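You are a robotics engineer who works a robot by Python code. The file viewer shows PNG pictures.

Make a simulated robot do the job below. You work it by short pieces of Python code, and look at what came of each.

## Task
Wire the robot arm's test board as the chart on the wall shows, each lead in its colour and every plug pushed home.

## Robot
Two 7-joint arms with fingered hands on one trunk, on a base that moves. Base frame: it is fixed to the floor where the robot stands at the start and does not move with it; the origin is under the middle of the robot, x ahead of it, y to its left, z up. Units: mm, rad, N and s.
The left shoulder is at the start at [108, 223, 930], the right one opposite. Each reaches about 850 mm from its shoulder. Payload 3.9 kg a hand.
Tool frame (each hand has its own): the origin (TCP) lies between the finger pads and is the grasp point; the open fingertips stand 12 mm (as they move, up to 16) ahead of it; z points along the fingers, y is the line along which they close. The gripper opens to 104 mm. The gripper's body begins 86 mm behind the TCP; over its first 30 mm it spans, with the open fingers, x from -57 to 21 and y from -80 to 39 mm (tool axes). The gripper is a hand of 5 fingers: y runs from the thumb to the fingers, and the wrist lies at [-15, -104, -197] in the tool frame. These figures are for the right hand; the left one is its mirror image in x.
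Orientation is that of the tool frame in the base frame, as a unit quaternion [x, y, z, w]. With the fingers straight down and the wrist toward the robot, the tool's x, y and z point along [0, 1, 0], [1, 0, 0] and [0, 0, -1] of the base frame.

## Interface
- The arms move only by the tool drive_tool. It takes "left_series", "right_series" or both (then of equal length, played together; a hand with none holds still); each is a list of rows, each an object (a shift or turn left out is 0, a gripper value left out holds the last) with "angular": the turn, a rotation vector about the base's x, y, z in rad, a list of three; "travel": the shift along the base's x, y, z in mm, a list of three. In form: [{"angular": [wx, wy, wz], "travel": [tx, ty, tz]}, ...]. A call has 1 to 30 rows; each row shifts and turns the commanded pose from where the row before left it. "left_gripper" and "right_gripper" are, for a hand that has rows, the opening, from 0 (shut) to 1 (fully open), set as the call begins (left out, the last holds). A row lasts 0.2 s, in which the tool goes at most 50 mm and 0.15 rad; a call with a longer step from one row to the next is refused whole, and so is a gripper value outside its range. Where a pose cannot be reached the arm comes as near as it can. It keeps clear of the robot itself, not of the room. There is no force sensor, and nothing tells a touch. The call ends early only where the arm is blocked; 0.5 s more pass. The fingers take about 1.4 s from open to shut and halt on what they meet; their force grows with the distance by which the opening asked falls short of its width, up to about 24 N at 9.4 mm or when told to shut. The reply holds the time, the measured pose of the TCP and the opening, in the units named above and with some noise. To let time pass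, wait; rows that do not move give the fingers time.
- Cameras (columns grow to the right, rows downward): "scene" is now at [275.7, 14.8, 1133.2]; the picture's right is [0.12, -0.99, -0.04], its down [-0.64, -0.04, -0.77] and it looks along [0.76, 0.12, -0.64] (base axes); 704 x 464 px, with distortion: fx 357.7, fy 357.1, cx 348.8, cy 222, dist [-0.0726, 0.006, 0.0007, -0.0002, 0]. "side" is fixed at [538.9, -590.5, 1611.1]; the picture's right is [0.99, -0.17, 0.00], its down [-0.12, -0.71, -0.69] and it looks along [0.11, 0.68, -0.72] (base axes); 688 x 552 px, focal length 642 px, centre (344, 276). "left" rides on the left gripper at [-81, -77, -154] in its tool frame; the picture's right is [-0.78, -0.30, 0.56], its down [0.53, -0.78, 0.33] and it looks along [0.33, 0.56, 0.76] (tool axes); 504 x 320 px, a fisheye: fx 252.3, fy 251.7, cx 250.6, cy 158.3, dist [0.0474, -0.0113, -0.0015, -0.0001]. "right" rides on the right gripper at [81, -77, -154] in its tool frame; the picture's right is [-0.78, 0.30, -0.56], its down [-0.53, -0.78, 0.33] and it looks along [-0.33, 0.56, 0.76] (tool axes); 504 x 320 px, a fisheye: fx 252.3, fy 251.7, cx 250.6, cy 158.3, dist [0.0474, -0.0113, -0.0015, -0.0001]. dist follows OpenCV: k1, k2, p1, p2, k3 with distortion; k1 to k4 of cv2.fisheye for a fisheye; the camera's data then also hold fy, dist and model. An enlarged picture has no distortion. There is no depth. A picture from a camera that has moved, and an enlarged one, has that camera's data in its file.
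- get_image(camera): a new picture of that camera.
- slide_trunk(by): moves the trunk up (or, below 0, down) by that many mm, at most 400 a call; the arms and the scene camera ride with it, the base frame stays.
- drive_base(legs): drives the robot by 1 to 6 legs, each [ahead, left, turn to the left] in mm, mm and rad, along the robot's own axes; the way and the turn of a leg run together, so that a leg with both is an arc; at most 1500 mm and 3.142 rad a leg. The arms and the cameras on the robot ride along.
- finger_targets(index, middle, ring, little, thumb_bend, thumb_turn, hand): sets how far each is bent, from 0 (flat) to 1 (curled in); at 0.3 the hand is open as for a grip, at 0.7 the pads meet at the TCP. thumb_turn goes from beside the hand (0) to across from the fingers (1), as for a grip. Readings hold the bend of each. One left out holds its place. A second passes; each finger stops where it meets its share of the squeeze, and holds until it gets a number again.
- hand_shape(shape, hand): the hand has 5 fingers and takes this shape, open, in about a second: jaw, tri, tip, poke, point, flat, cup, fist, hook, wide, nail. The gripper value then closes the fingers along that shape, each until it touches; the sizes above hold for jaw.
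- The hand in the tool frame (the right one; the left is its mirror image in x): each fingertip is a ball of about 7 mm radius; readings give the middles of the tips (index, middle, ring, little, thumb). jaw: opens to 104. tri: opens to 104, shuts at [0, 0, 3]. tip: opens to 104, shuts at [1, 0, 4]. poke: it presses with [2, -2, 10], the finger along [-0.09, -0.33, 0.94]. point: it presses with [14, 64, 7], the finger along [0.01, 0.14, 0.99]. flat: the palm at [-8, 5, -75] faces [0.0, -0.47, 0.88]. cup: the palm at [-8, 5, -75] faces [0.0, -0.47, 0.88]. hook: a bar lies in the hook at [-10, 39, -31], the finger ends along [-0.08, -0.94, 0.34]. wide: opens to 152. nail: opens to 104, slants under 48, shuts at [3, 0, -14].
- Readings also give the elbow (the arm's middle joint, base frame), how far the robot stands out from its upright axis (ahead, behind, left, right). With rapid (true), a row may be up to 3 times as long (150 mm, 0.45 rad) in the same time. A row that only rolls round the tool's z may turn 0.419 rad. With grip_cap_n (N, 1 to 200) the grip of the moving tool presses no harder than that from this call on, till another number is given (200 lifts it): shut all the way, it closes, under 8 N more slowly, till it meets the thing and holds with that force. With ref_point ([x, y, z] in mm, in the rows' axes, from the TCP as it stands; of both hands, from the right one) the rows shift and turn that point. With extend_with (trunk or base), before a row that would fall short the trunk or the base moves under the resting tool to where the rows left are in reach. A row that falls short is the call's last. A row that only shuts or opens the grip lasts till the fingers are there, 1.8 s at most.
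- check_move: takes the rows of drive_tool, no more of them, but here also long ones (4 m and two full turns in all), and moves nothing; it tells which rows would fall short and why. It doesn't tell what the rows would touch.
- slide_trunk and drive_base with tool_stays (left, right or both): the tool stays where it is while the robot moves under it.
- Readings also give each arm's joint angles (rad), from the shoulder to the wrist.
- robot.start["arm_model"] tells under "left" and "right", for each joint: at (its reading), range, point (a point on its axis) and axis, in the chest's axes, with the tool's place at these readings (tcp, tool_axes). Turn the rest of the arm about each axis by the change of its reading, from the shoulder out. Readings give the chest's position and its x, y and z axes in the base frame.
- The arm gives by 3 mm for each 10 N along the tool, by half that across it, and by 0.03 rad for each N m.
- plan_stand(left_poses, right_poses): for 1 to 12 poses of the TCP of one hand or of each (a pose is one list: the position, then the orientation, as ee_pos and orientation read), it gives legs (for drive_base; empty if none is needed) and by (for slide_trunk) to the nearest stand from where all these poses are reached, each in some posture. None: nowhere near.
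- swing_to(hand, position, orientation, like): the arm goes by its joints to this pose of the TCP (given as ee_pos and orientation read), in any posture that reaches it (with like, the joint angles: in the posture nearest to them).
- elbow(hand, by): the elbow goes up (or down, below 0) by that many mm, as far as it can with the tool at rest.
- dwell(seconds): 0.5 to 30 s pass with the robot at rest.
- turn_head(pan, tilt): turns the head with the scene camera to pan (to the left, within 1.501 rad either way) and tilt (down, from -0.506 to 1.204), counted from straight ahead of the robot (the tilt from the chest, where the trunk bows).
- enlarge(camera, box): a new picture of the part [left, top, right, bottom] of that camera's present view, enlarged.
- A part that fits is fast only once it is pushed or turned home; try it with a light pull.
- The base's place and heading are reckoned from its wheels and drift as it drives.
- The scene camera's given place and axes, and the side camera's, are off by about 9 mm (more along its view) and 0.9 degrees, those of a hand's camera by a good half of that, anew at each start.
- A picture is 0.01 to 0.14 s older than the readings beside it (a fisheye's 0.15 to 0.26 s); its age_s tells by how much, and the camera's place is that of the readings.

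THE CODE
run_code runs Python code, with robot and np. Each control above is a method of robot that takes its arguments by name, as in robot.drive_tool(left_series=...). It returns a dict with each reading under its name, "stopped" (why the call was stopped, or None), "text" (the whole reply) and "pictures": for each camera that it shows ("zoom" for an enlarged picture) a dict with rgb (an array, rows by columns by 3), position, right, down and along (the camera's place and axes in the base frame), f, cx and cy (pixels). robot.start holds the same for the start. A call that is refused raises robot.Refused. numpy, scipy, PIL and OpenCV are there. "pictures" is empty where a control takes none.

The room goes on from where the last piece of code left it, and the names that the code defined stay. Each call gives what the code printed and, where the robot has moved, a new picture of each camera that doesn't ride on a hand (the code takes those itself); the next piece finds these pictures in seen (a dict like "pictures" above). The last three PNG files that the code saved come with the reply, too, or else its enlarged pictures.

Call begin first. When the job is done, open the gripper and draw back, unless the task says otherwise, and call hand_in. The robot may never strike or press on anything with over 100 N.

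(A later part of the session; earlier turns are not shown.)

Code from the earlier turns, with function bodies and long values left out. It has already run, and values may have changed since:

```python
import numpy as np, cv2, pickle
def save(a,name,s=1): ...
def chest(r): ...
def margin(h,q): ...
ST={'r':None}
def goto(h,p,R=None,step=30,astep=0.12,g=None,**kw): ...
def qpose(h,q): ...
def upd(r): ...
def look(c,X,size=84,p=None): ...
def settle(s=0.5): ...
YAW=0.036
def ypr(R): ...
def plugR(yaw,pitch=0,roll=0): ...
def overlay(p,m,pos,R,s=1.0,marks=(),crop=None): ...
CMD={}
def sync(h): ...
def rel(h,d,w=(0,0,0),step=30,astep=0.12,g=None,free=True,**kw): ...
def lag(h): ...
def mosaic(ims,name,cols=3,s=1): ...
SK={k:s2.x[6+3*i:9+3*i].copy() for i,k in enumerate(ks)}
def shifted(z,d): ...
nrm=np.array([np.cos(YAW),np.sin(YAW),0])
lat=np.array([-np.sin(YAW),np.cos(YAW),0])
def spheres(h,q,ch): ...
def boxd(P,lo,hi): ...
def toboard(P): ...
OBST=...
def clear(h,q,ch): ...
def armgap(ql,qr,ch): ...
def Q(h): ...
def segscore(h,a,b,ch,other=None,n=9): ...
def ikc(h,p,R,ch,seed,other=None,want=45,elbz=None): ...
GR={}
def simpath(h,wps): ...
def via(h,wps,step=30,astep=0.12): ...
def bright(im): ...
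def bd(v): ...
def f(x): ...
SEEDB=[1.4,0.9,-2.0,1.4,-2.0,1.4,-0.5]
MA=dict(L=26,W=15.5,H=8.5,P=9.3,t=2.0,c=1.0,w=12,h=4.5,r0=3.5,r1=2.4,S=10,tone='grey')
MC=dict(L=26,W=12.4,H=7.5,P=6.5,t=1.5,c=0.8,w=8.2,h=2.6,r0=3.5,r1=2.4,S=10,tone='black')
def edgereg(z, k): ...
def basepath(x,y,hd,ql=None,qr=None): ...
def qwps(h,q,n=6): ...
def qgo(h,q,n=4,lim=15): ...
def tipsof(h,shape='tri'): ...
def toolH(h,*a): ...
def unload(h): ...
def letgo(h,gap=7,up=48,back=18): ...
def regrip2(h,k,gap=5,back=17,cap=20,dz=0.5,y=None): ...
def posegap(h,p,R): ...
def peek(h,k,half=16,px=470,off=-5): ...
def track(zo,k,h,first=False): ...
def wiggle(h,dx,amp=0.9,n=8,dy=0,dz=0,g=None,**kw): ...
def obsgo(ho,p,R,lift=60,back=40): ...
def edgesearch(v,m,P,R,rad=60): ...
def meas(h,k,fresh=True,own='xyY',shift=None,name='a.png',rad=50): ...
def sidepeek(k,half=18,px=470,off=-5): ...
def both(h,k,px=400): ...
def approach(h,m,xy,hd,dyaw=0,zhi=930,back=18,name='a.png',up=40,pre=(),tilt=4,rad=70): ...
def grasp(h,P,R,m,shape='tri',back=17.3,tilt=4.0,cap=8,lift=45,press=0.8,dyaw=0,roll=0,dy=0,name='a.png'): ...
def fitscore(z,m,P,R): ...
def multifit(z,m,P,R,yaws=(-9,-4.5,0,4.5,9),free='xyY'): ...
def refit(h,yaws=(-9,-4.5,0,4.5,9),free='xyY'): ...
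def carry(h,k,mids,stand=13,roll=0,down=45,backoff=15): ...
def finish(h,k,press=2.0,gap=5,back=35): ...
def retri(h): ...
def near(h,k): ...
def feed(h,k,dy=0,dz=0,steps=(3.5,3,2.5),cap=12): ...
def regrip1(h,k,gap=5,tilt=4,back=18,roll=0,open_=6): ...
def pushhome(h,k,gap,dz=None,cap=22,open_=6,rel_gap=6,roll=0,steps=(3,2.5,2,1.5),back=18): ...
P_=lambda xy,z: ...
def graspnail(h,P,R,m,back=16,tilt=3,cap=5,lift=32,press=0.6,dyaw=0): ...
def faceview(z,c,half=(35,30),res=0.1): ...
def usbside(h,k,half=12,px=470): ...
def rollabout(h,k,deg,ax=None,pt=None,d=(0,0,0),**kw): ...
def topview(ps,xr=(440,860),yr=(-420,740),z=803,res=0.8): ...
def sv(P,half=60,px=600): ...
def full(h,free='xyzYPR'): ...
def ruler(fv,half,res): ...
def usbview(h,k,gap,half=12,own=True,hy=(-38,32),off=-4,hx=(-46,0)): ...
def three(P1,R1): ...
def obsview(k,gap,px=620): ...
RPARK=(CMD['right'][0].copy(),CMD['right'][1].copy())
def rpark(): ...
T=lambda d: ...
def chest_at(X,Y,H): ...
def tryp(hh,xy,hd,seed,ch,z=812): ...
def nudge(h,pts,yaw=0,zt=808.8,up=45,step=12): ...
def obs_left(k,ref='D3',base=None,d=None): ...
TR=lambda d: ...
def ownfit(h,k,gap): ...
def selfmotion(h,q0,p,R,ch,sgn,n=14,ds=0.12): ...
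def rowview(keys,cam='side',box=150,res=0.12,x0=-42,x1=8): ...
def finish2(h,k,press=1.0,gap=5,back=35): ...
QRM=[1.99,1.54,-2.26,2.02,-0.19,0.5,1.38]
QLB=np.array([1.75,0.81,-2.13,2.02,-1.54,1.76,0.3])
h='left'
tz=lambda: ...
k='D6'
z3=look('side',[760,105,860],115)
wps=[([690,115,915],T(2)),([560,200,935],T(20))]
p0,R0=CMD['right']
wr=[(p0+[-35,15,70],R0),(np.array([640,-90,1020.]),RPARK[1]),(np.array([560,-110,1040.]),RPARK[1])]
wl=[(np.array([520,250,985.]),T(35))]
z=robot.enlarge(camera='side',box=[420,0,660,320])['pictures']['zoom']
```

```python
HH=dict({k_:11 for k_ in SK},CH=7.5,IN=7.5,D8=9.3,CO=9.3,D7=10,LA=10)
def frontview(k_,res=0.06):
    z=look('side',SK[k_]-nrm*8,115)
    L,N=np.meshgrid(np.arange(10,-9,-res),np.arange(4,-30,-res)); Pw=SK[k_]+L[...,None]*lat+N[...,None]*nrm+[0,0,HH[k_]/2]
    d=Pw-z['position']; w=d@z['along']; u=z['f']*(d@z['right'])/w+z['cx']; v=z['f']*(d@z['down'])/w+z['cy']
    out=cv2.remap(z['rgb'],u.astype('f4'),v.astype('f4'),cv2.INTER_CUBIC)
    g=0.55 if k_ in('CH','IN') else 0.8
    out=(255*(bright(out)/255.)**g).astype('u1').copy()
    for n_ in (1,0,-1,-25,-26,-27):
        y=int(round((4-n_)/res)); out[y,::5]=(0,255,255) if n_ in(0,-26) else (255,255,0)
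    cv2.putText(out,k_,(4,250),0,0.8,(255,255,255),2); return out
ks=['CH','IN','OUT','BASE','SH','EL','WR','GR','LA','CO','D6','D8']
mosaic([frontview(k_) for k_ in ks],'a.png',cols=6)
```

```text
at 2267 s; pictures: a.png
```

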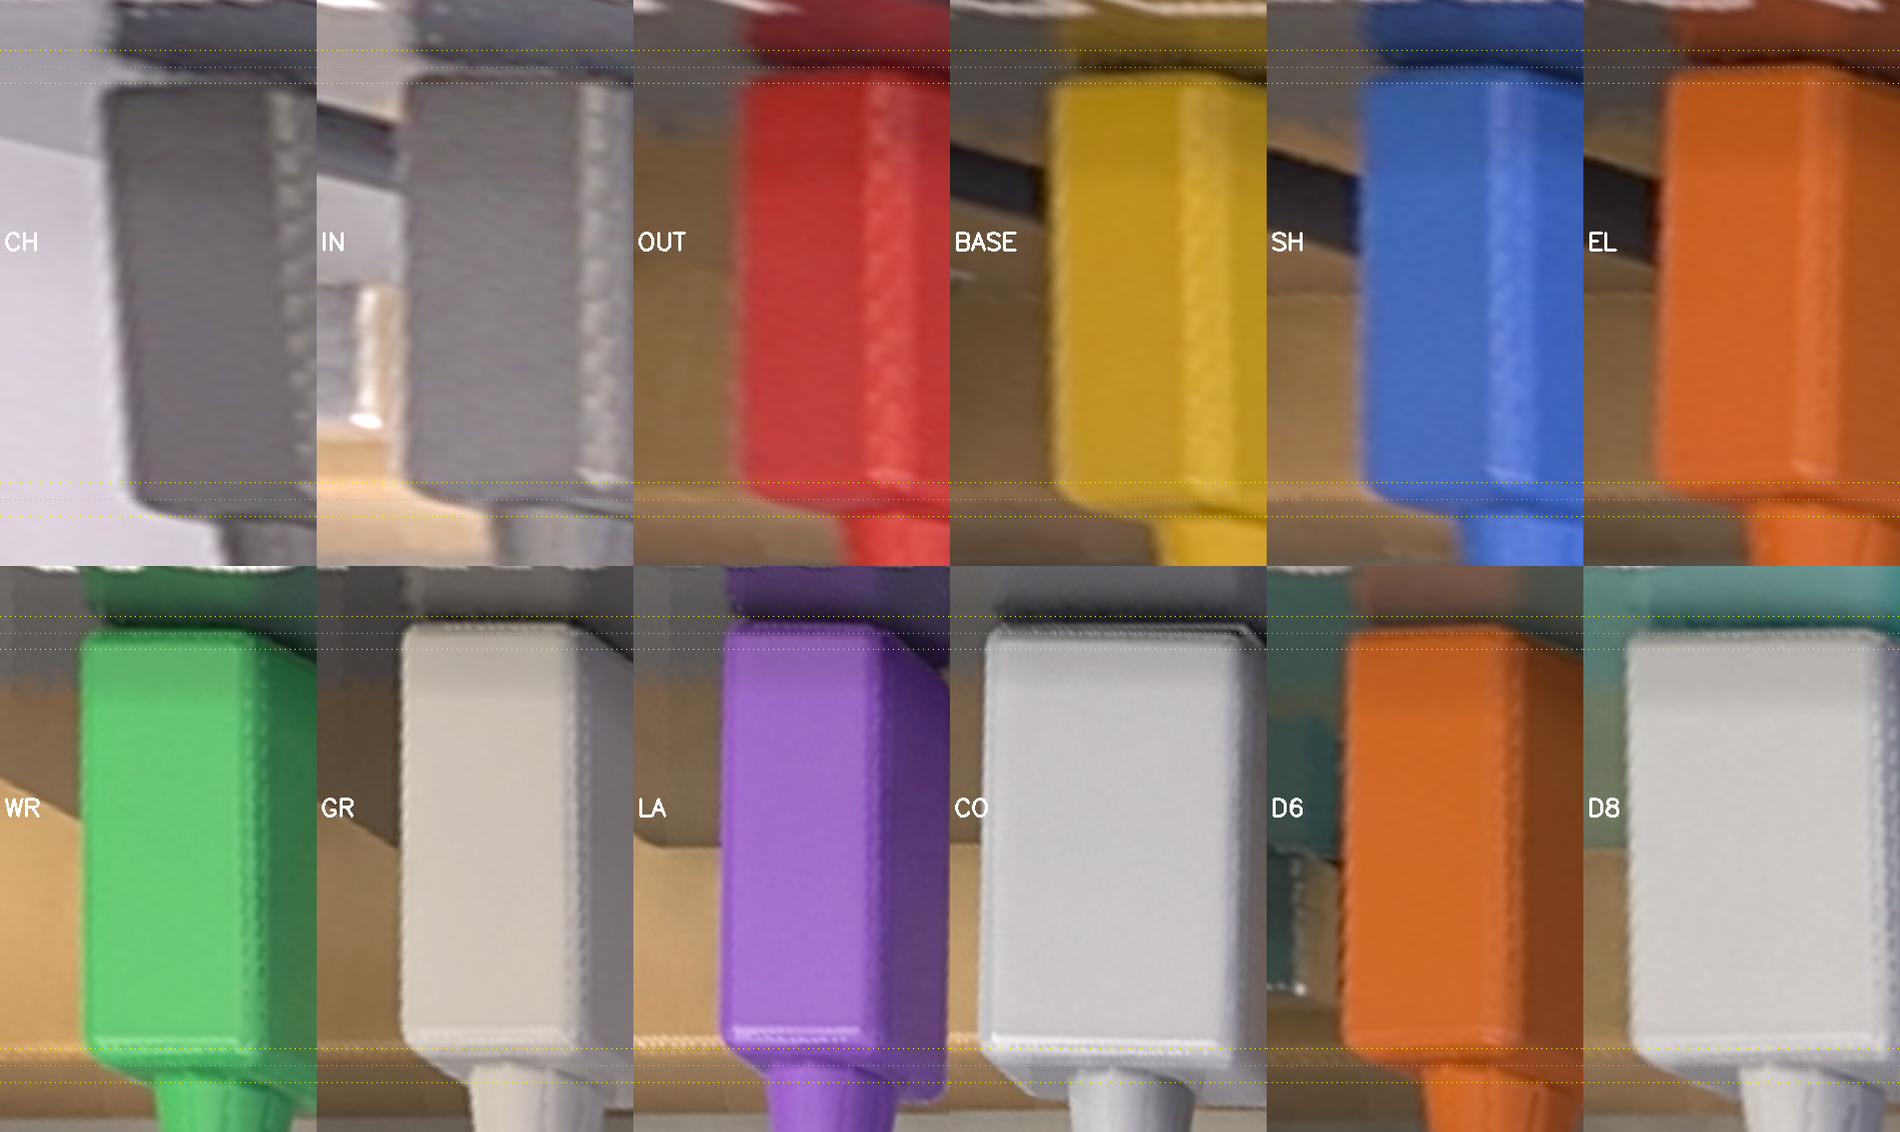

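```python
h='left'; k='CH'; GR[h]=dict(GR.get(h,{}),m=MC,Rw=plugR(YAW))
upd(robot.hand_shape(shape='tip',hand=h)); rel(h,[0,0,0],g=18/104,grip_cap_n=8)
Rg=toolH(h,YAW,np.radians(4),0); T_=Rg@tipsof(h,'tip'); hov=SK[k]-nrm*60+[0,0,60]-T_; print(SK[k],hov)
wps=[([600,330,930],T(25)),([670,450,915],T(8)),([705,560,912],Rg),(hov,Rg),(SK[k]-nrm*30+[0,0,32]-T_,Rg),(SK[k]-nrm*15+[0,0,2]-T_,Rg)]
print(simpath(h,wps))
```

```text
[788.66 664.08 845.2 ] [727.93 663.08 908.56]
[(203, (84, 'shelf'), np.float64(0.0)), (279, (103, 'left'), np.float64(0.0)), (400, (70, 'left'), np.float64(0.0)), (497, (63, 'left'), np.float64(0.0)), (490, (38, 'back'), np.float64(0.0)), (480, (23, 'back'), np.float64(0.0))] [ 1.62  1.35 -2.33  1.21 -2.02  1.07 -0.99] ['every row is in reach']
True
at 2272 s; pictures: scene, side
```

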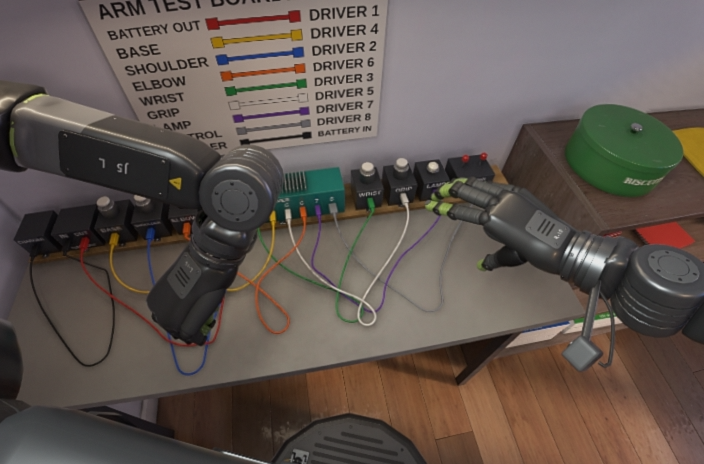

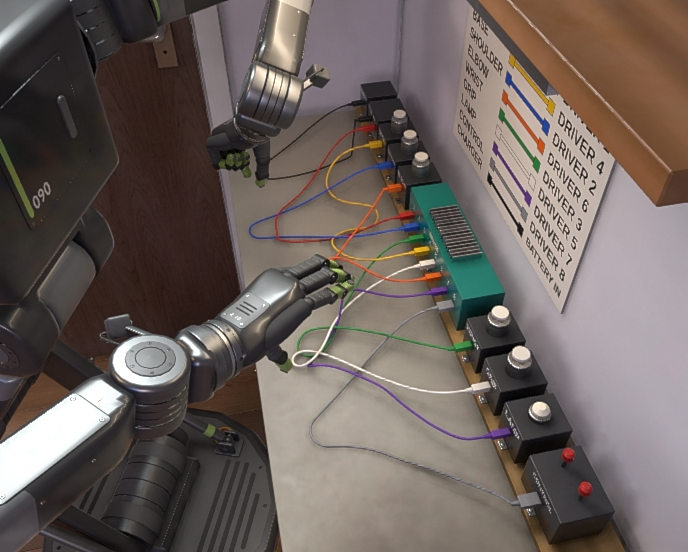

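```python
for w in wps[:4]:
    via(h,[w]); c=clear(h,Q(h),chest(ST['r'])); print(Q(h),c); assert c[0]>22
def regrip1n(h,k,gap=5,tilt=4,back=18,roll=0,open_=6):
    m=GR[h]['m']; rel(h,[0,0,0],g=(m['W']+open_)/104); settle()
    Rg=toolH(h,YAW,np.radians(tilt),np.radians(roll)); gp=SK[k]-nrm*(gap+back+10)+[0,0,32]
    goto(h,gp-Rg@tipsof(h,'tip'),Rg,step=14); settle()
    z=look(h,SK[k]-nrm*15,84); er=edgereg(z,k); ex=er[0] if er and abs(er[0])<5 else 0; z2=shifted(z,nrm*ex)
    P,R=multifit(z2,m,SK[k]-nrm*gap+lat*(-2 if h=='left' else 1),plugR(YAW),yaws=(-4,0,4))
    print('plug',bd(P-SK[k]).round(1),'yaw',round(ypr(R)[0]-np.degrees(YAW),1),'edge',er)
    GR['rg']=(P-nrm*ex,R,Rg); GR['rgim']=overlay(dict(z2,rgb=bright(z['rgb'])),m,P,R); return bd(P-SK[k]),ex
d,ex=regrip1n(h,k,gap=0.7,back=18,open_=6); print(d,ex,Q(h),clear(h,Q(h),chest(ST['r'])))
mosaic([GR['rgim'],sidepeek(k,half=24,px=504,off=-8)],'a.png')
```

```text
[ 1.67  1.08 -2.08  2.17 -1.63  1.82  0.36] (np.float64(109.93637484706971), 'table')
[ 1.75  1.4  -2.18  2.05 -2.05  1.75 -0.34] (np.float64(93.50112114463639), 'table')
[ 1.73  1.59 -2.12  1.84 -2.23  1.58 -0.79] (np.float64(65.58373465379734), 'boxes')
[ 1.68  1.64 -2.07  1.54 -2.22  1.37 -1.07] (np.float64(28.710561986184757), 'left')
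multifit 109 [788.6  664.02 845.2 ] [ 3.8 -0.   0. ]
plug [-0.1 -0.1  0. ] yaw 2.4 edge (1.5714285714285712, 42, 42)
[-0.06 -0.06  0.  ] 1.5714285714285712 [ 1.61  1.5  -2.12  1.37 -2.15  1.24 -1.04] (np.float64(6.728114823349422), 'boxes')
at 2282 s; pictures: scene, side, a.png
```

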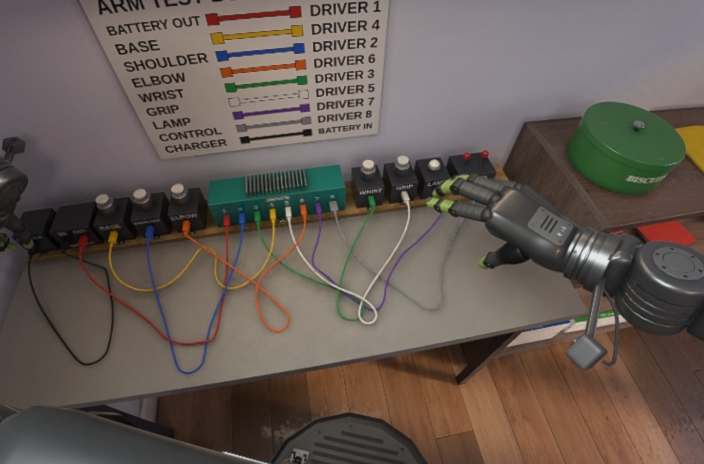

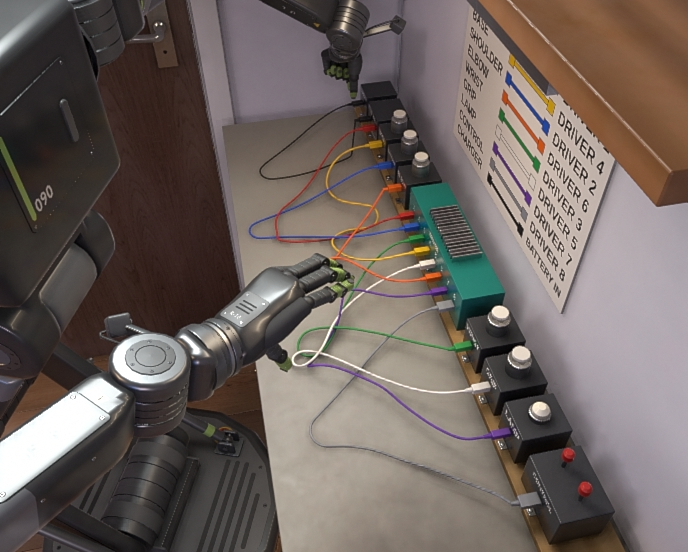

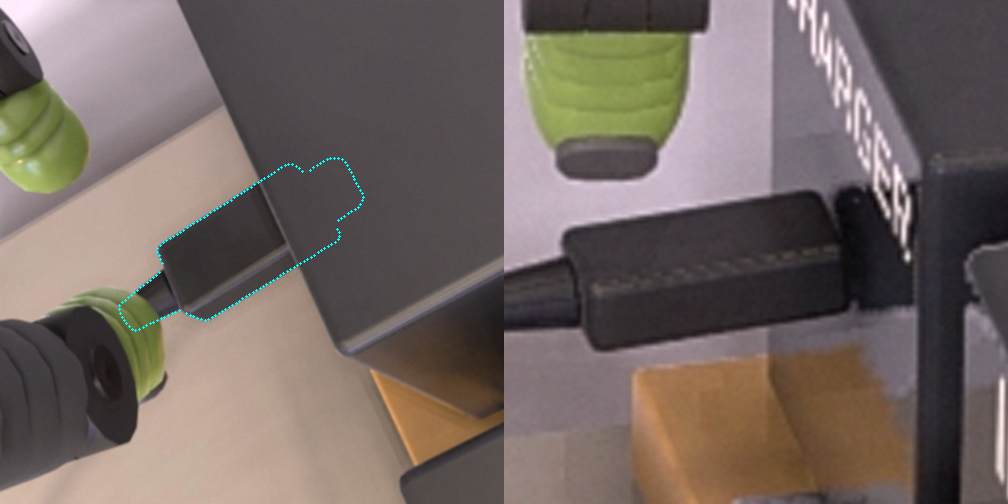

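```python
regrip2(h,k,gap=0.4+ex,back=18.5,dz=2.3,cap=22,y=-0.6); ims=[sidepeek(k,px=400)]
for s,dy_ in ((2.2,0.5),(1.8,0),(1.2,0)):
    wiggle(h,s,amp=0.5,dy=dy_); settle(); l=bd(lag(h)); print(l.round(1)); ims.append(sidepeek(k,px=400))
    if l[0]<-4.2: break
unload(h); letgo(h,gap=5,up=55,back=35); settle()
mosaic(ims,'b.png',cols=4)
mosaic([frontview('CH'),frontview('IN'),sidepeek(k,half=24,px=566,off=-8)],'a.png')
```

```text
[-0.7  0.2 -0. ]
[-2.1  0.3  0.2]
[-3.   0.2  0.5]
at 2299 s; pictures: scene, side, b.png, a.png
```

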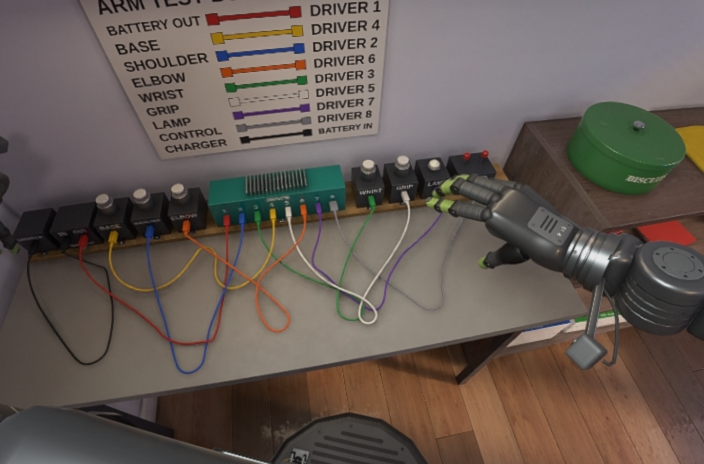

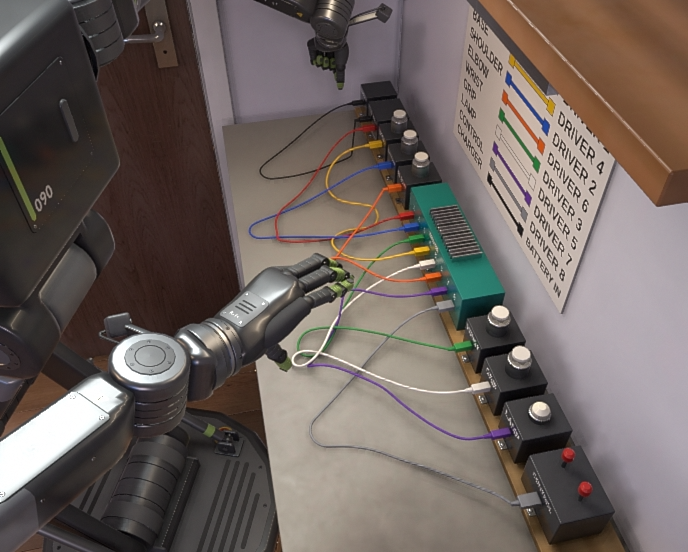

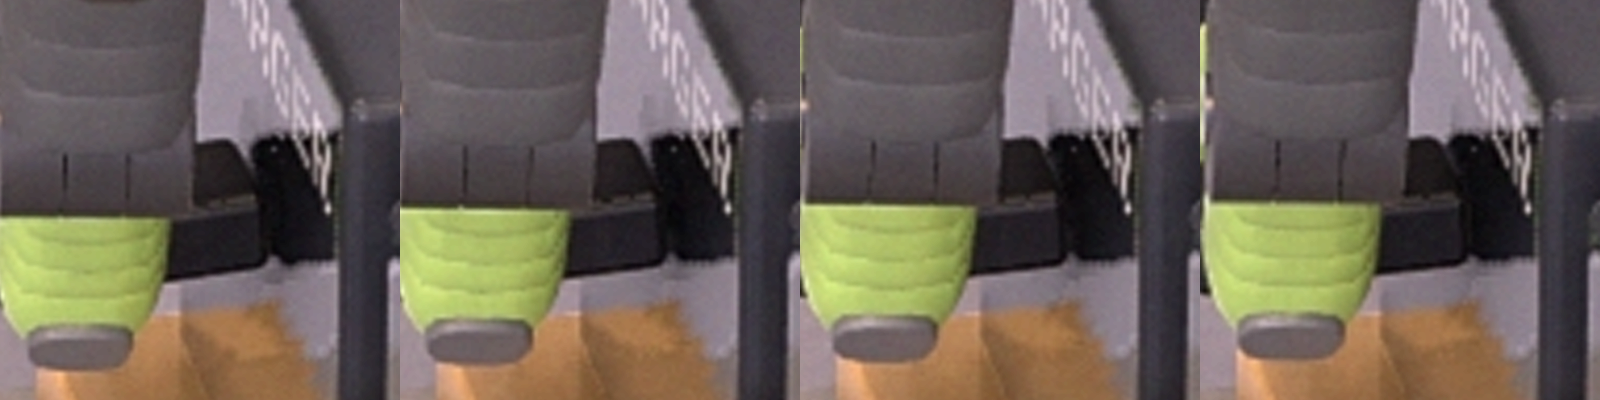

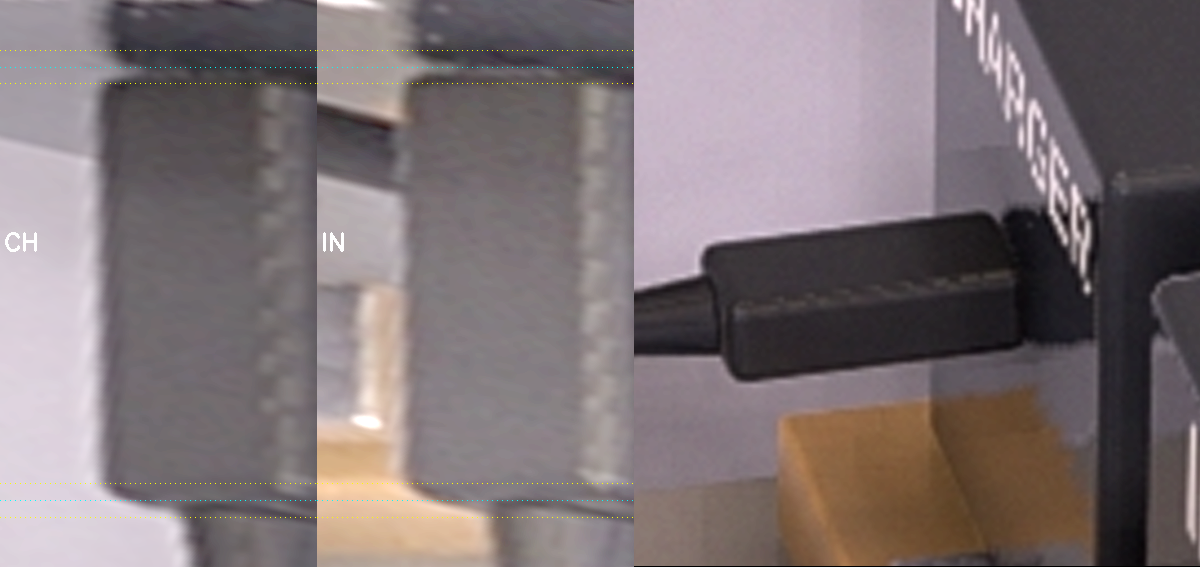

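```python
wl=[([700,560,915],Rg),([660,450,920],T(8)),([580,380,945],T(30))]
if simpath('left',wl):
    for w in wl:
        via('left',[w]); c=clear('left',Q('left'),chest(ST['r'])); print(Q('left'),c); assert c[0]>22
ch=chest(ST['r']); k='CO'; Rr=toolH('right',YAW,np.radians(4),0); Tr=Rr@tipsof('right','tip')
print(SEEDB,Q('right'),QRM)
for nm,p in dict(grip=SK[k]-nrm*17-Tr,hov=SK[k]-nrm*60+[0,0,60]-Tr,back=SK[k]-nrm*130+[0,40,80]-Tr).items():
    q,e_=ikc('right',p,Rr,ch,SEEDB,want=70); P,r=spheres('right',q,ch)
    B=toboard(P); keep=np.r_[0:10,15]; cl={k_:round(float((boxd(B[keep],*v)-r[keep]).min())) for k_,v in OBST.items() if k_ in('tin','cab','shelf','back','knobs')}
    print(nm,p.round(),q.round(2),round(e_,2),cl,P[2].round(),round(margin('right',q).min(),2),round(armgap(Q('left'),q,ch)))
```

```text
[(489, (62, 'left'), np.float64(0.0)), (374, (68, 'left'), np.float64(0.0)), (306, (96, 'left'), np.float64(0.0))] [ 1.61  1.31 -1.95  2.26 -1.66  1.94  0.32] ['every row is in reach']
[ 1.58  1.62 -1.96  1.87 -2.24  1.58 -0.79] (np.float64(64.14638850734491), 'left')
[ 1.52  1.44 -1.92  2.09 -2.07  1.81 -0.35] (np.float64(91.65799927642672), 'left')
[ 1.55  1.31 -1.9   2.27 -1.67  1.95  0.33] (np.float64(117.31182267521194), 'left')
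[1.4, 0.9, -2.0, 1.4, -2.0, 1.4, -0.5] [ 1.48  1.17 -1.86  2.33 -0.18 -0.2   1.36] [1.99, 1.54, -2.26, 2.02, -0.19, 0.5, 1.38]
grip [ 794. -290.  849.] [ 1.28 -0.17 -1.72  0.14 -2.2   1.24 -1.38] 2.23 {'knobs': 27, 'back': 27, 'cab': 122, 'shelf': 268, 'tin': 141} [ 472. -157. 1135.] 0.1 324
hov [ 751. -291.  909.] [ 1.53  0.19 -1.98  0.96 -1.99  1.44 -1.02] 0.0 {'knobs': 94, 'back': 68, 'cab': 138, 'shelf': 216, 'tin': 141} [ 450. -276. 1208.] 0.57 360
back [ 681. -253.  929.] [ 1.66  0.32 -2.05  1.43 -1.94  1.54 -0.74] 0.0 {'knobs': 162, 'back': 137, 'cab': 183, 'shelf': 210, 'tin': 181} [ 428. -313. 1249.] 0.47 309
at 2303 s; pictures: scene, side
```

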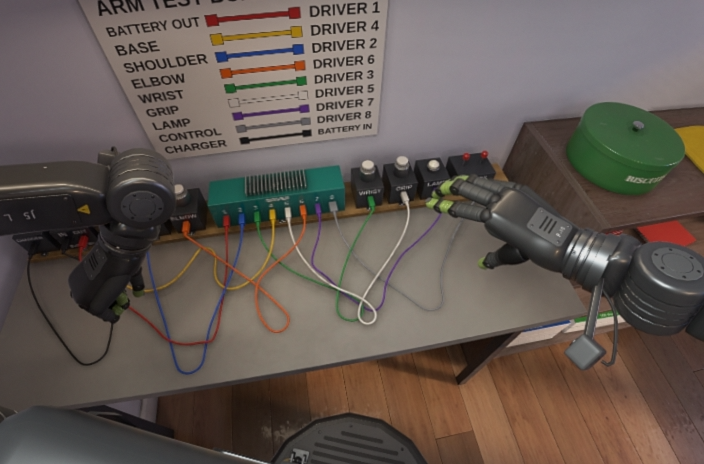

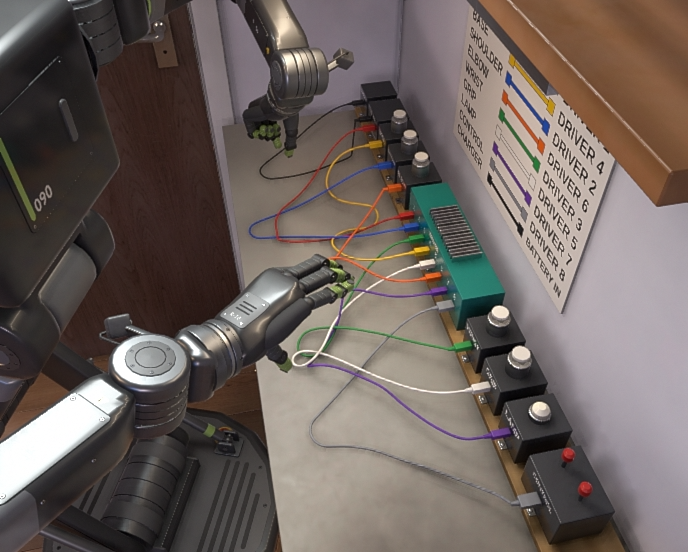

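```python
for hd in (-0.2,-0.1,0.0):
    c2=chest_at(225.8,88.6,hd); out=[]
    for nm,p in dict(grip=SK[k]-nrm*15-Tr,hov=SK[k]-nrm*60+[0,0,60]-Tr).items():
        q,e_=ikc('right',p,Rr,c2,SEEDB,want=70); P,r=spheres('right',q,c2)
        B=toboard(P); keep=np.r_[0:10,15]; cl={k_:round(float((boxd(B[keep],*v)-r[keep]).min())) for k_,v in OBST.items() if k_ in('tin','cab','shelf','back')}
        print(hd,nm,q.round(2),round(e_,2),cl)
    print(basepath(225.8,88.6,hd),basepath(225.8,88.6,hd,ql=QLB))
print(simpath('left',[([590,300,945],T(30)),([600,270,940],T(30))]))
```

```text
-0.2 grip [ 1.39  0.23 -1.97  0.72 -2.02  1.34 -1.06] 0.03 {'back': 23, 'cab': 122, 'shelf': 233, 'tin': 141}
-0.2 hov [ 1.57  0.44 -2.    1.19 -2.    1.48 -0.9 ] 0.0 {'back': 68, 'cab': 138, 'shelf': 207, 'tin': 141}
{'left': (76, 'left', np.float64(-0.2)), 'right': (218, 'table', np.float64(-0.36))} {'left': (78, 'shelf', np.float64(-0.36)), 'right': (218, 'table', np.float64(-0.36))}
-0.1 grip [ 1.41  0.41 -1.97  0.92 -2.04  1.37 -0.96] 0.03 {'back': 23, 'cab': 122, 'shelf': 218, 'tin': 141}
-0.1 hov [ 1.58  0.59 -2.01  1.32 -2.02  1.5  -0.83] 0.0 {'back': 68, 'cab': 138, 'shelf': 200, 'tin': 141}
{'left': (55, 'left', np.float64(-0.1)), 'right': (218, 'table', np.float64(-0.36))} {'left': (78, 'shelf', np.float64(-0.36)), 'right': (218, 'table', np.float64(-0.36))}
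0.0 grip [ 1.43  0.58 -1.97  1.07 -2.06  1.4  -0.88] 0.03 {'back': 23, 'cab': 122, 'shelf': 205, 'tin': 141}
0.0 hov [ 1.6   0.75 -2.02  1.43 -2.03  1.53 -0.78] 0.0 {'back': 68, 'cab': 138, 'shelf': 190, 'tin': 141}
{'left': (40, 'left', np.float64(0.0)), 'right': (218, 'table', np.float64(-0.36))} {'left': (78, 'shelf', np.float64(-0.36)), 'right': (218, 'table', np.float64(-0.36))}
[(230, (130, 'left'), np.float64(0.0)), (202, (127, 'shelf'), np.float64(0.0))] [ 1.52  0.92 -1.84  2.09 -1.5   1.91  0.54] ['every row is in reach']
True
at 2303 s; pictures: scene, side
```

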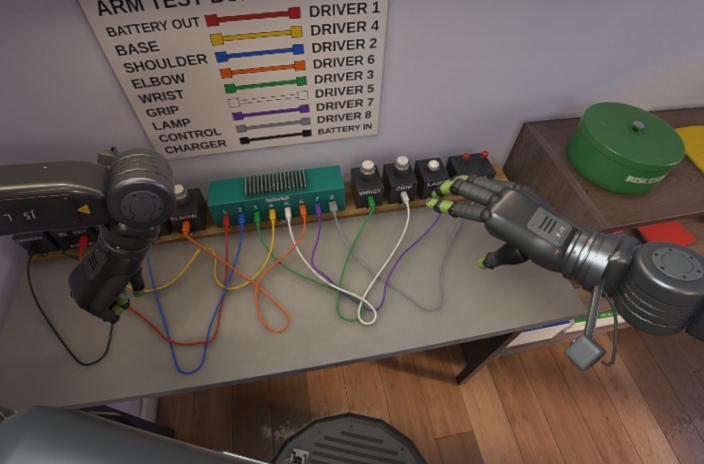

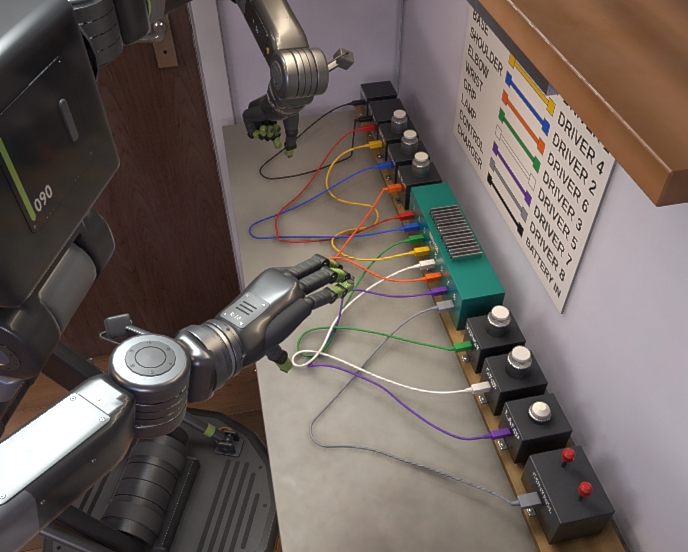

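```python
via('left',[([590,300,945],T(30)),([600,270,945],T(30))])
upd(robot.hand_shape(shape='tip',hand='right')); rel('right',[0,0,0],g=22/104,grip_cap_n=8)
bp=basepath(225.8,88.6,-0.05); print(bp); assert min(bp['left'][0],bp['right'][0])>45
bx,by,bh=ST['r']['robot x, y, heading']
r=upd(robot.drive_base(legs=[[0,0,float(-0.05-bh)]])); print(r['robot x, y, heading']); settle(); sync('left'); sync('right')
upd(robot.turn_head(pan=-0.1,tilt=0.9))
ch=chest(ST['r']); h='right'
pB=SK[k]-nrm*140+[0,70,90]-Tr; qB,e_=ikc('right',pB,Rr,ch,SEEDB,want=70); print(pB,qB,e_)
print(qpose('right',np.array(QRM))[0],segscore('right',Q('right'),np.array(QRM),ch,Q('left'),n=15),segscore('right',np.array(QRM),qB,ch,Q('left'),n=15))
w1=qwps('right',QRM,4); w2=[qpose('right',np.array(QRM)*(1-s)+qB*s) for s in np.arange(1,9)/8]
print([p.round() for p,_ in w1+w2]); print(simpath('right',w1+w2))
```

```text
{'left': (102, 'shelf', np.float64(-0.36)), 'right': (218, 'table', np.float64(-0.36))}
[228.8, 95.4, -0.048]
[ 671.37 -222.75  938.56] [ 1.72  0.69 -2.11  1.79 -1.94  1.64 -0.47] 0.0032303828264761743
[ 622.27 -181.05 1070.58] 111.42557133024458 104.13209914660933
[array([ 617.,  -47., 1042.]), array([ 626.,  -94., 1049.]), array([ 628., -140., 1059.]), array([ 622., -181., 1071.]), array([ 611., -167., 1039.]), array([ 602., -162., 1007.]), array([ 597., -166.,  978.]), array([ 598., -177.,  954.]), array([ 605., -191.,  936.]), array([ 620., -206.,  927.]), array([ 643., -218.,  928.]), array([ 671., -223.,  939.])]
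[(214, (224, 'tin'), np.float64(0.0)), (259, (187, 'tin'), np.float64(0.0)), (304, (157, 'tin'), np.float64(0.0)), (347, (136, 'tin'), np.float64(0.0)), (361, (133, 'tin'), np.float64(0.0)), (352, (137, 'tin'), np.float64(0.0)), (352, (122, 'tin'), np.float64(0.0)), (363, (105, 'tin'), np.float64(0.0)), (391, (109, 'tin'), np.float64(0.0)), (364, (141, 'tin'), np.float64(0.0)), (328, (162, 'back'), np.float64(0.0)), (291, (143, 'shelf'), np.float64(0.0))] [ 1.88  0.59 -2.35  1.79 -1.81  1.48 -0.42] ['every row is in reach']
True
at 2311 s; pictures: scene, side
```

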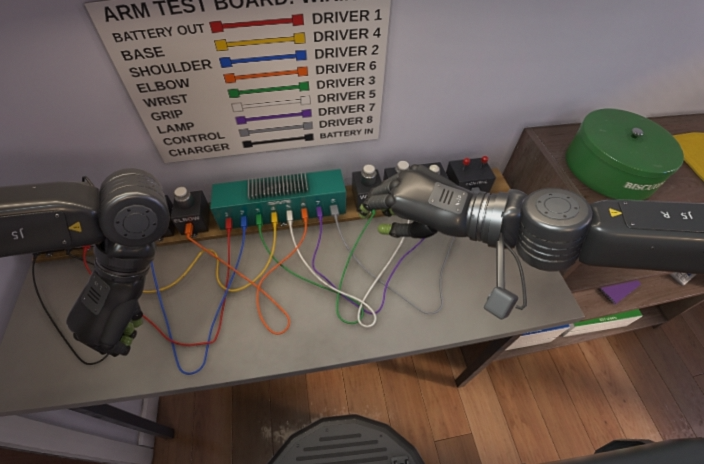

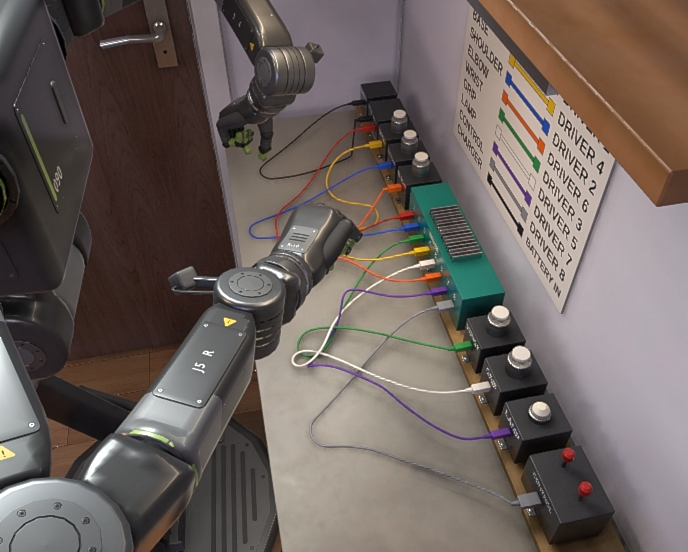

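```python
qgo('right',QRM,2,lim=40); qgo('right',qB,4,lim=40)
GR[h]=dict(GR.get(h,{}),m=MA,Rw=plugR(YAW))
hov=SK[k]-nrm*62+[0,0,58]-Tr
assert simpath(h,[(hov,Rr),(SK[k]-nrm*30+[0,0,32]-Tr,Rr),(SK[k]-nrm*15-Tr,Rr)])
via(h,[(hov,Rr)],step=20); settle()
z=look(h,SK[k]-nrm*15,84); er=edgereg(z,k); print(er)
P,R=multifit(z,MA,SK[k]-nrm*2,plugR(YAW),yaws=(-4,0,4)); print(bd(P-SK[k]),ypr(R))
z1=look(h,SK[k]-nrm*15,170)
mosaic([overlay(dict(z,rgb=bright(z['rgb'])),MA,P,R),bright(z1['rgb'])],'a.png')
```

```text
[ 1.76  1.36 -2.1   2.18 -0.17  0.16  1.35] 185 tin
   [ 1.87  1.56 -2.12  2.03 -0.23  0.51  1.42] 136 tin
   [ 1.83  1.36 -2.08  1.98 -0.68  0.8   0.97] 142 tin
   [ 1.8   1.13 -2.13  1.91 -1.08  1.07  0.47] 106 tin
   [ 1.81  0.91 -2.16  1.86 -1.49  1.33 -0.01] 99 table
   [ 1.8   0.65 -2.23  1.8  -1.89  1.56 -0.44] 112 table
[(308, (70, 'back'), np.float64(0.0)), (377, (38, 'back'), np.float64(0.0)), (388, (23, 'back'), np.float64(0.0))] [ 1.51  0.44 -2.21  1.   -1.87  1.28 -0.86] ['every row is in reach']
(1.0758064516129031, 31, 31)
multifit 91 [ 810.34 -287.98  845.2 ] [-0.8 -0.   0. ]
[-1.7   0.86  0.  ] [-0.84 -0.    0.  ]
at 2325 s; pictures: scene, side, a.png
```

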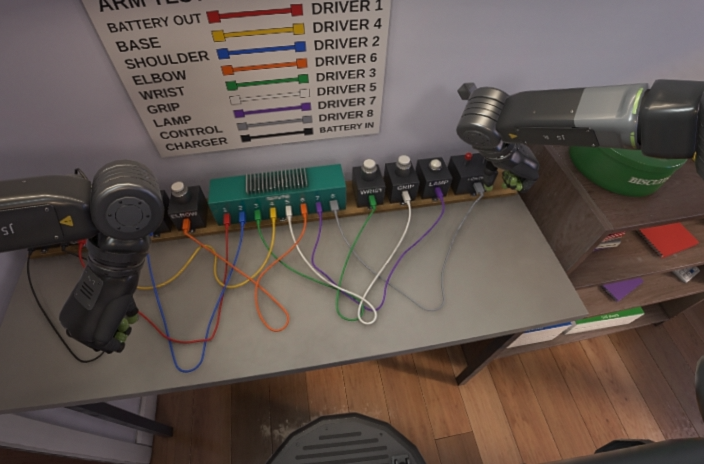

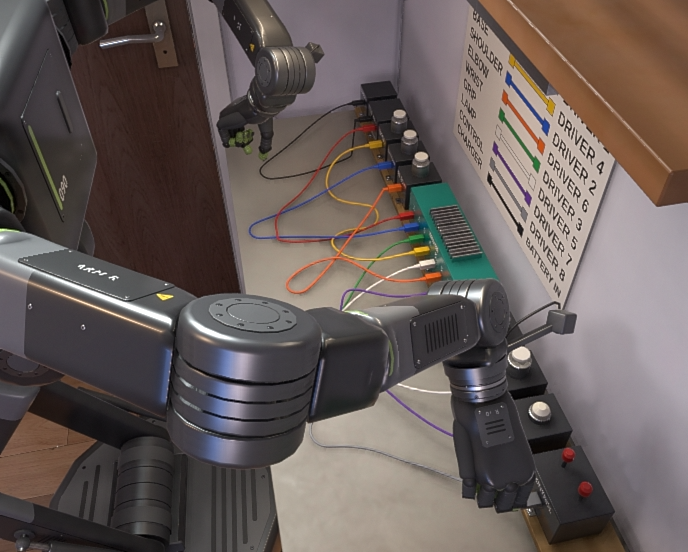

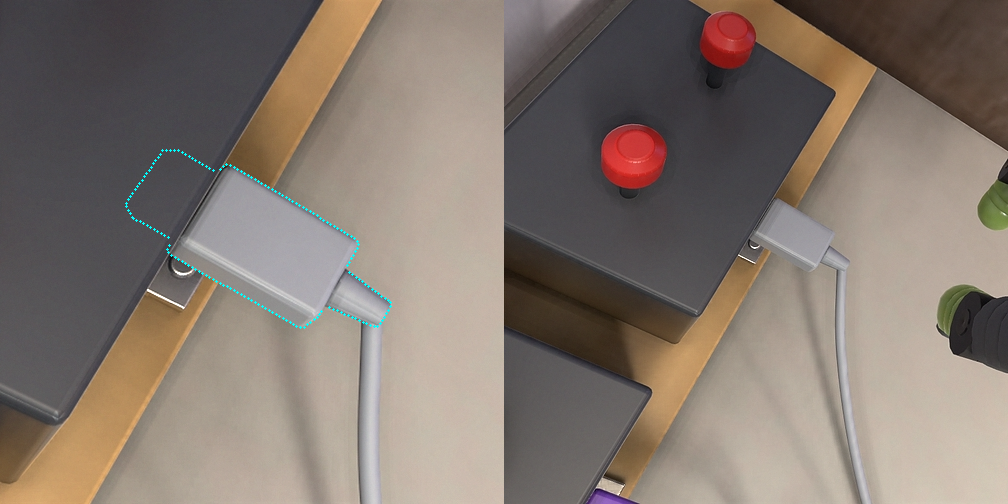

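```python
d,ex=regrip1n(h,k,gap=0.6,back=18.5,open_=6); print(d,ex)
assert abs(d[1]-0.9)<1.5 and abs(d[0])<2.5
regrip2(h,k,gap=0.6+ex,back=18.5,dz=0.5,cap=22,y=d[1]+0.5); settle(); print(ST['r']['right_width'],bd(lag(h)).round(1))
ims=[bright(look(h,SK[k]-nrm*15,84)['rgb'])]
for s,dy_ in ((2.2,-0.5),(1.8,0),(1.2,0)):
    wiggle(h,s,amp=0.5,dy=dy_); settle(); l=bd(lag(h)); print(l.round(1))
    if l[0]<-4.2: break
ims.append(bright(look(h,SK[k]-nrm*15,84)['rgb']))
unload(h); letgo(h,gap=5,up=55,back=35); settle()
ims.append(bright(look(h,SK[k]-nrm*15,130)['rgb']))
mosaic(ims,'a.png')
```

```text
multifit 98 [ 811.13 -286.84  845.2 ] [-1. -0.  0.]
plug [-0.9  2.   0. ] yaw -2.4 edge (0.6880952380952379, 42, 42)
[-0.88  1.98  0.  ] 0.6880952380952379
12.2 [-0.5 -0.4  0.4]
[-1.7  0.   1.6]
[-3.1  0.4  1.5]
[-4.1  0.5  1.5]
at 2345 s; pictures: scene, side, a.png
```

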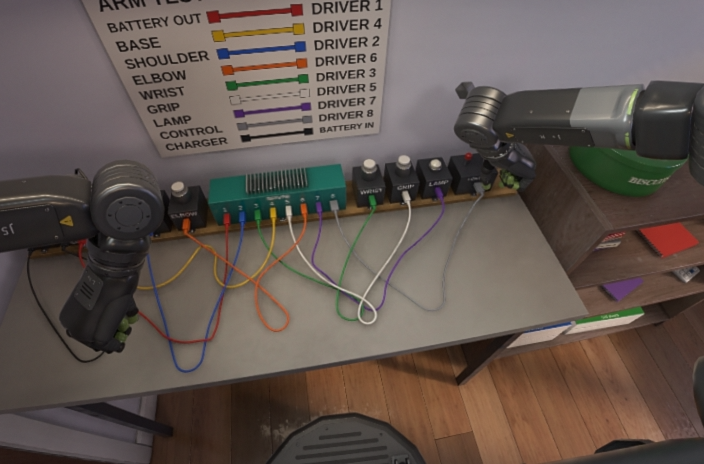

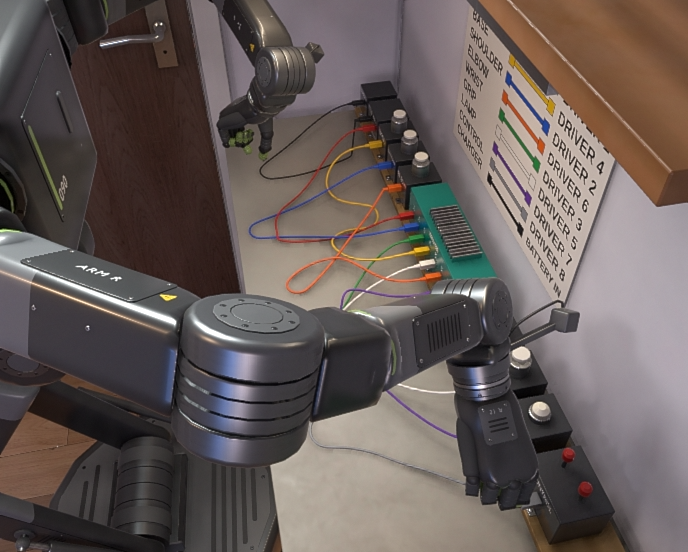

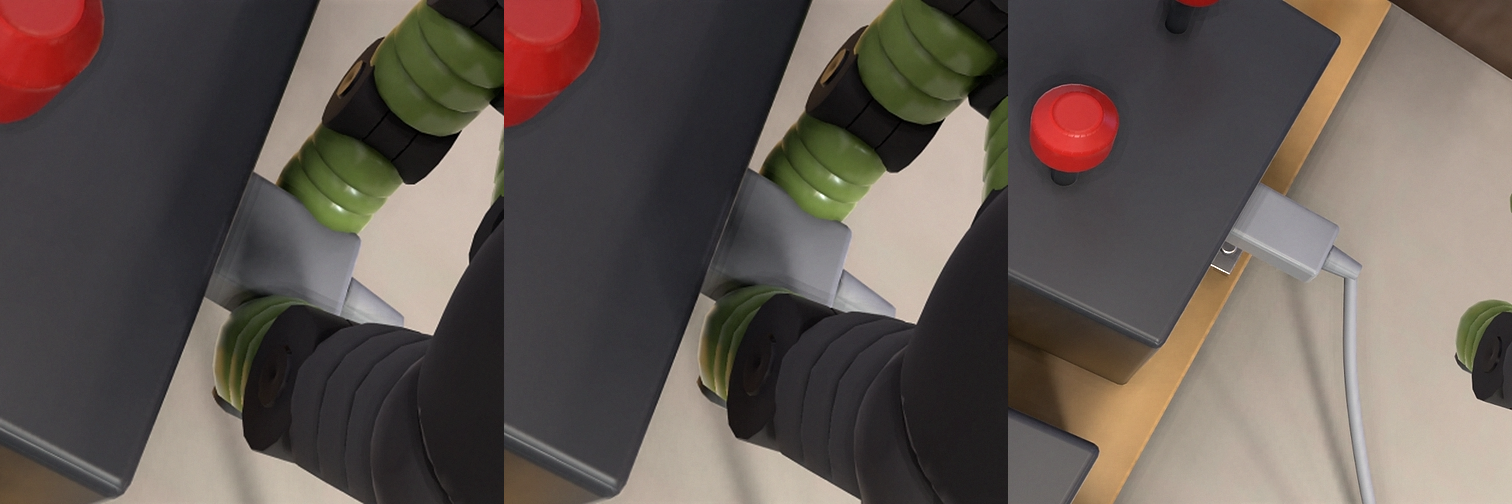

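```python
assert simpath(h,[(pB,Rr)]); via(h,[(pB,Rr)])
w=qwps('right',QRM,8); assert simpath('right',w); qgo('right',QRM,4,lim=40)
wr=[(np.array([545,-170,1075.]),CMD['right'][1])]
if simpath('right',wr): via('right',wr)
settle()
ks=['CH','IN','OUT','BASE','SH','EL','D1','D2','D3','D4','D5','D6','D7','D8','WR','GR','LA','CO']
mosaic([frontview(k_) for k_ in ks[:6]+ks[12:]],'a.png',cols=6)
mosaic([sidepeek(k_,half=24,px=320,off=-8) for k_ in ks],'b.png',cols=6)
```

```text
[(291, (81, 'back'), np.float64(0.0))] [ 1.77  0.69 -2.14  1.81 -1.91  1.64 -0.47] ['every row is in reach']
[(296, (148, 'back'), np.float64(0.0)), (335, (170, 'back'), np.float64(0.0)), (369, (131, 'tin'), np.float64(0.0)), (383, (105, 'tin'), np.float64(0.0)), (358, (104, 'tin'), np.float64(0.0)), (351, (128, 'tin'), np.float64(0.0)), (354, (130, 'tin'), np.float64(0.0)), (364, (126, 'tin'), np.float64(0.0))] [ 1.54  1.55 -1.8   2.02 -0.22  0.5   1.41] ['every row is in reach']
   [ 1.67  0.96 -1.96  1.88 -1.56  1.46  0.01] 105 table
   [ 1.65  1.18 -1.89  1.93 -1.15  1.19  0.52] 103 tin
   [ 1.62  1.37 -1.85  1.98 -0.74  0.84  1.03] 139 tin
   [ 1.55  1.55 -1.8   2.02 -0.23  0.51  1.43] 128 tin
[(366, (140, 'tin'), np.float64(0.0))] [ 1.53  1.79 -1.77  2.28 -0.35  0.49  1.52] ['every row is in reach']
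at 2358 s; pictures: scene, side, a.png, b.png
```

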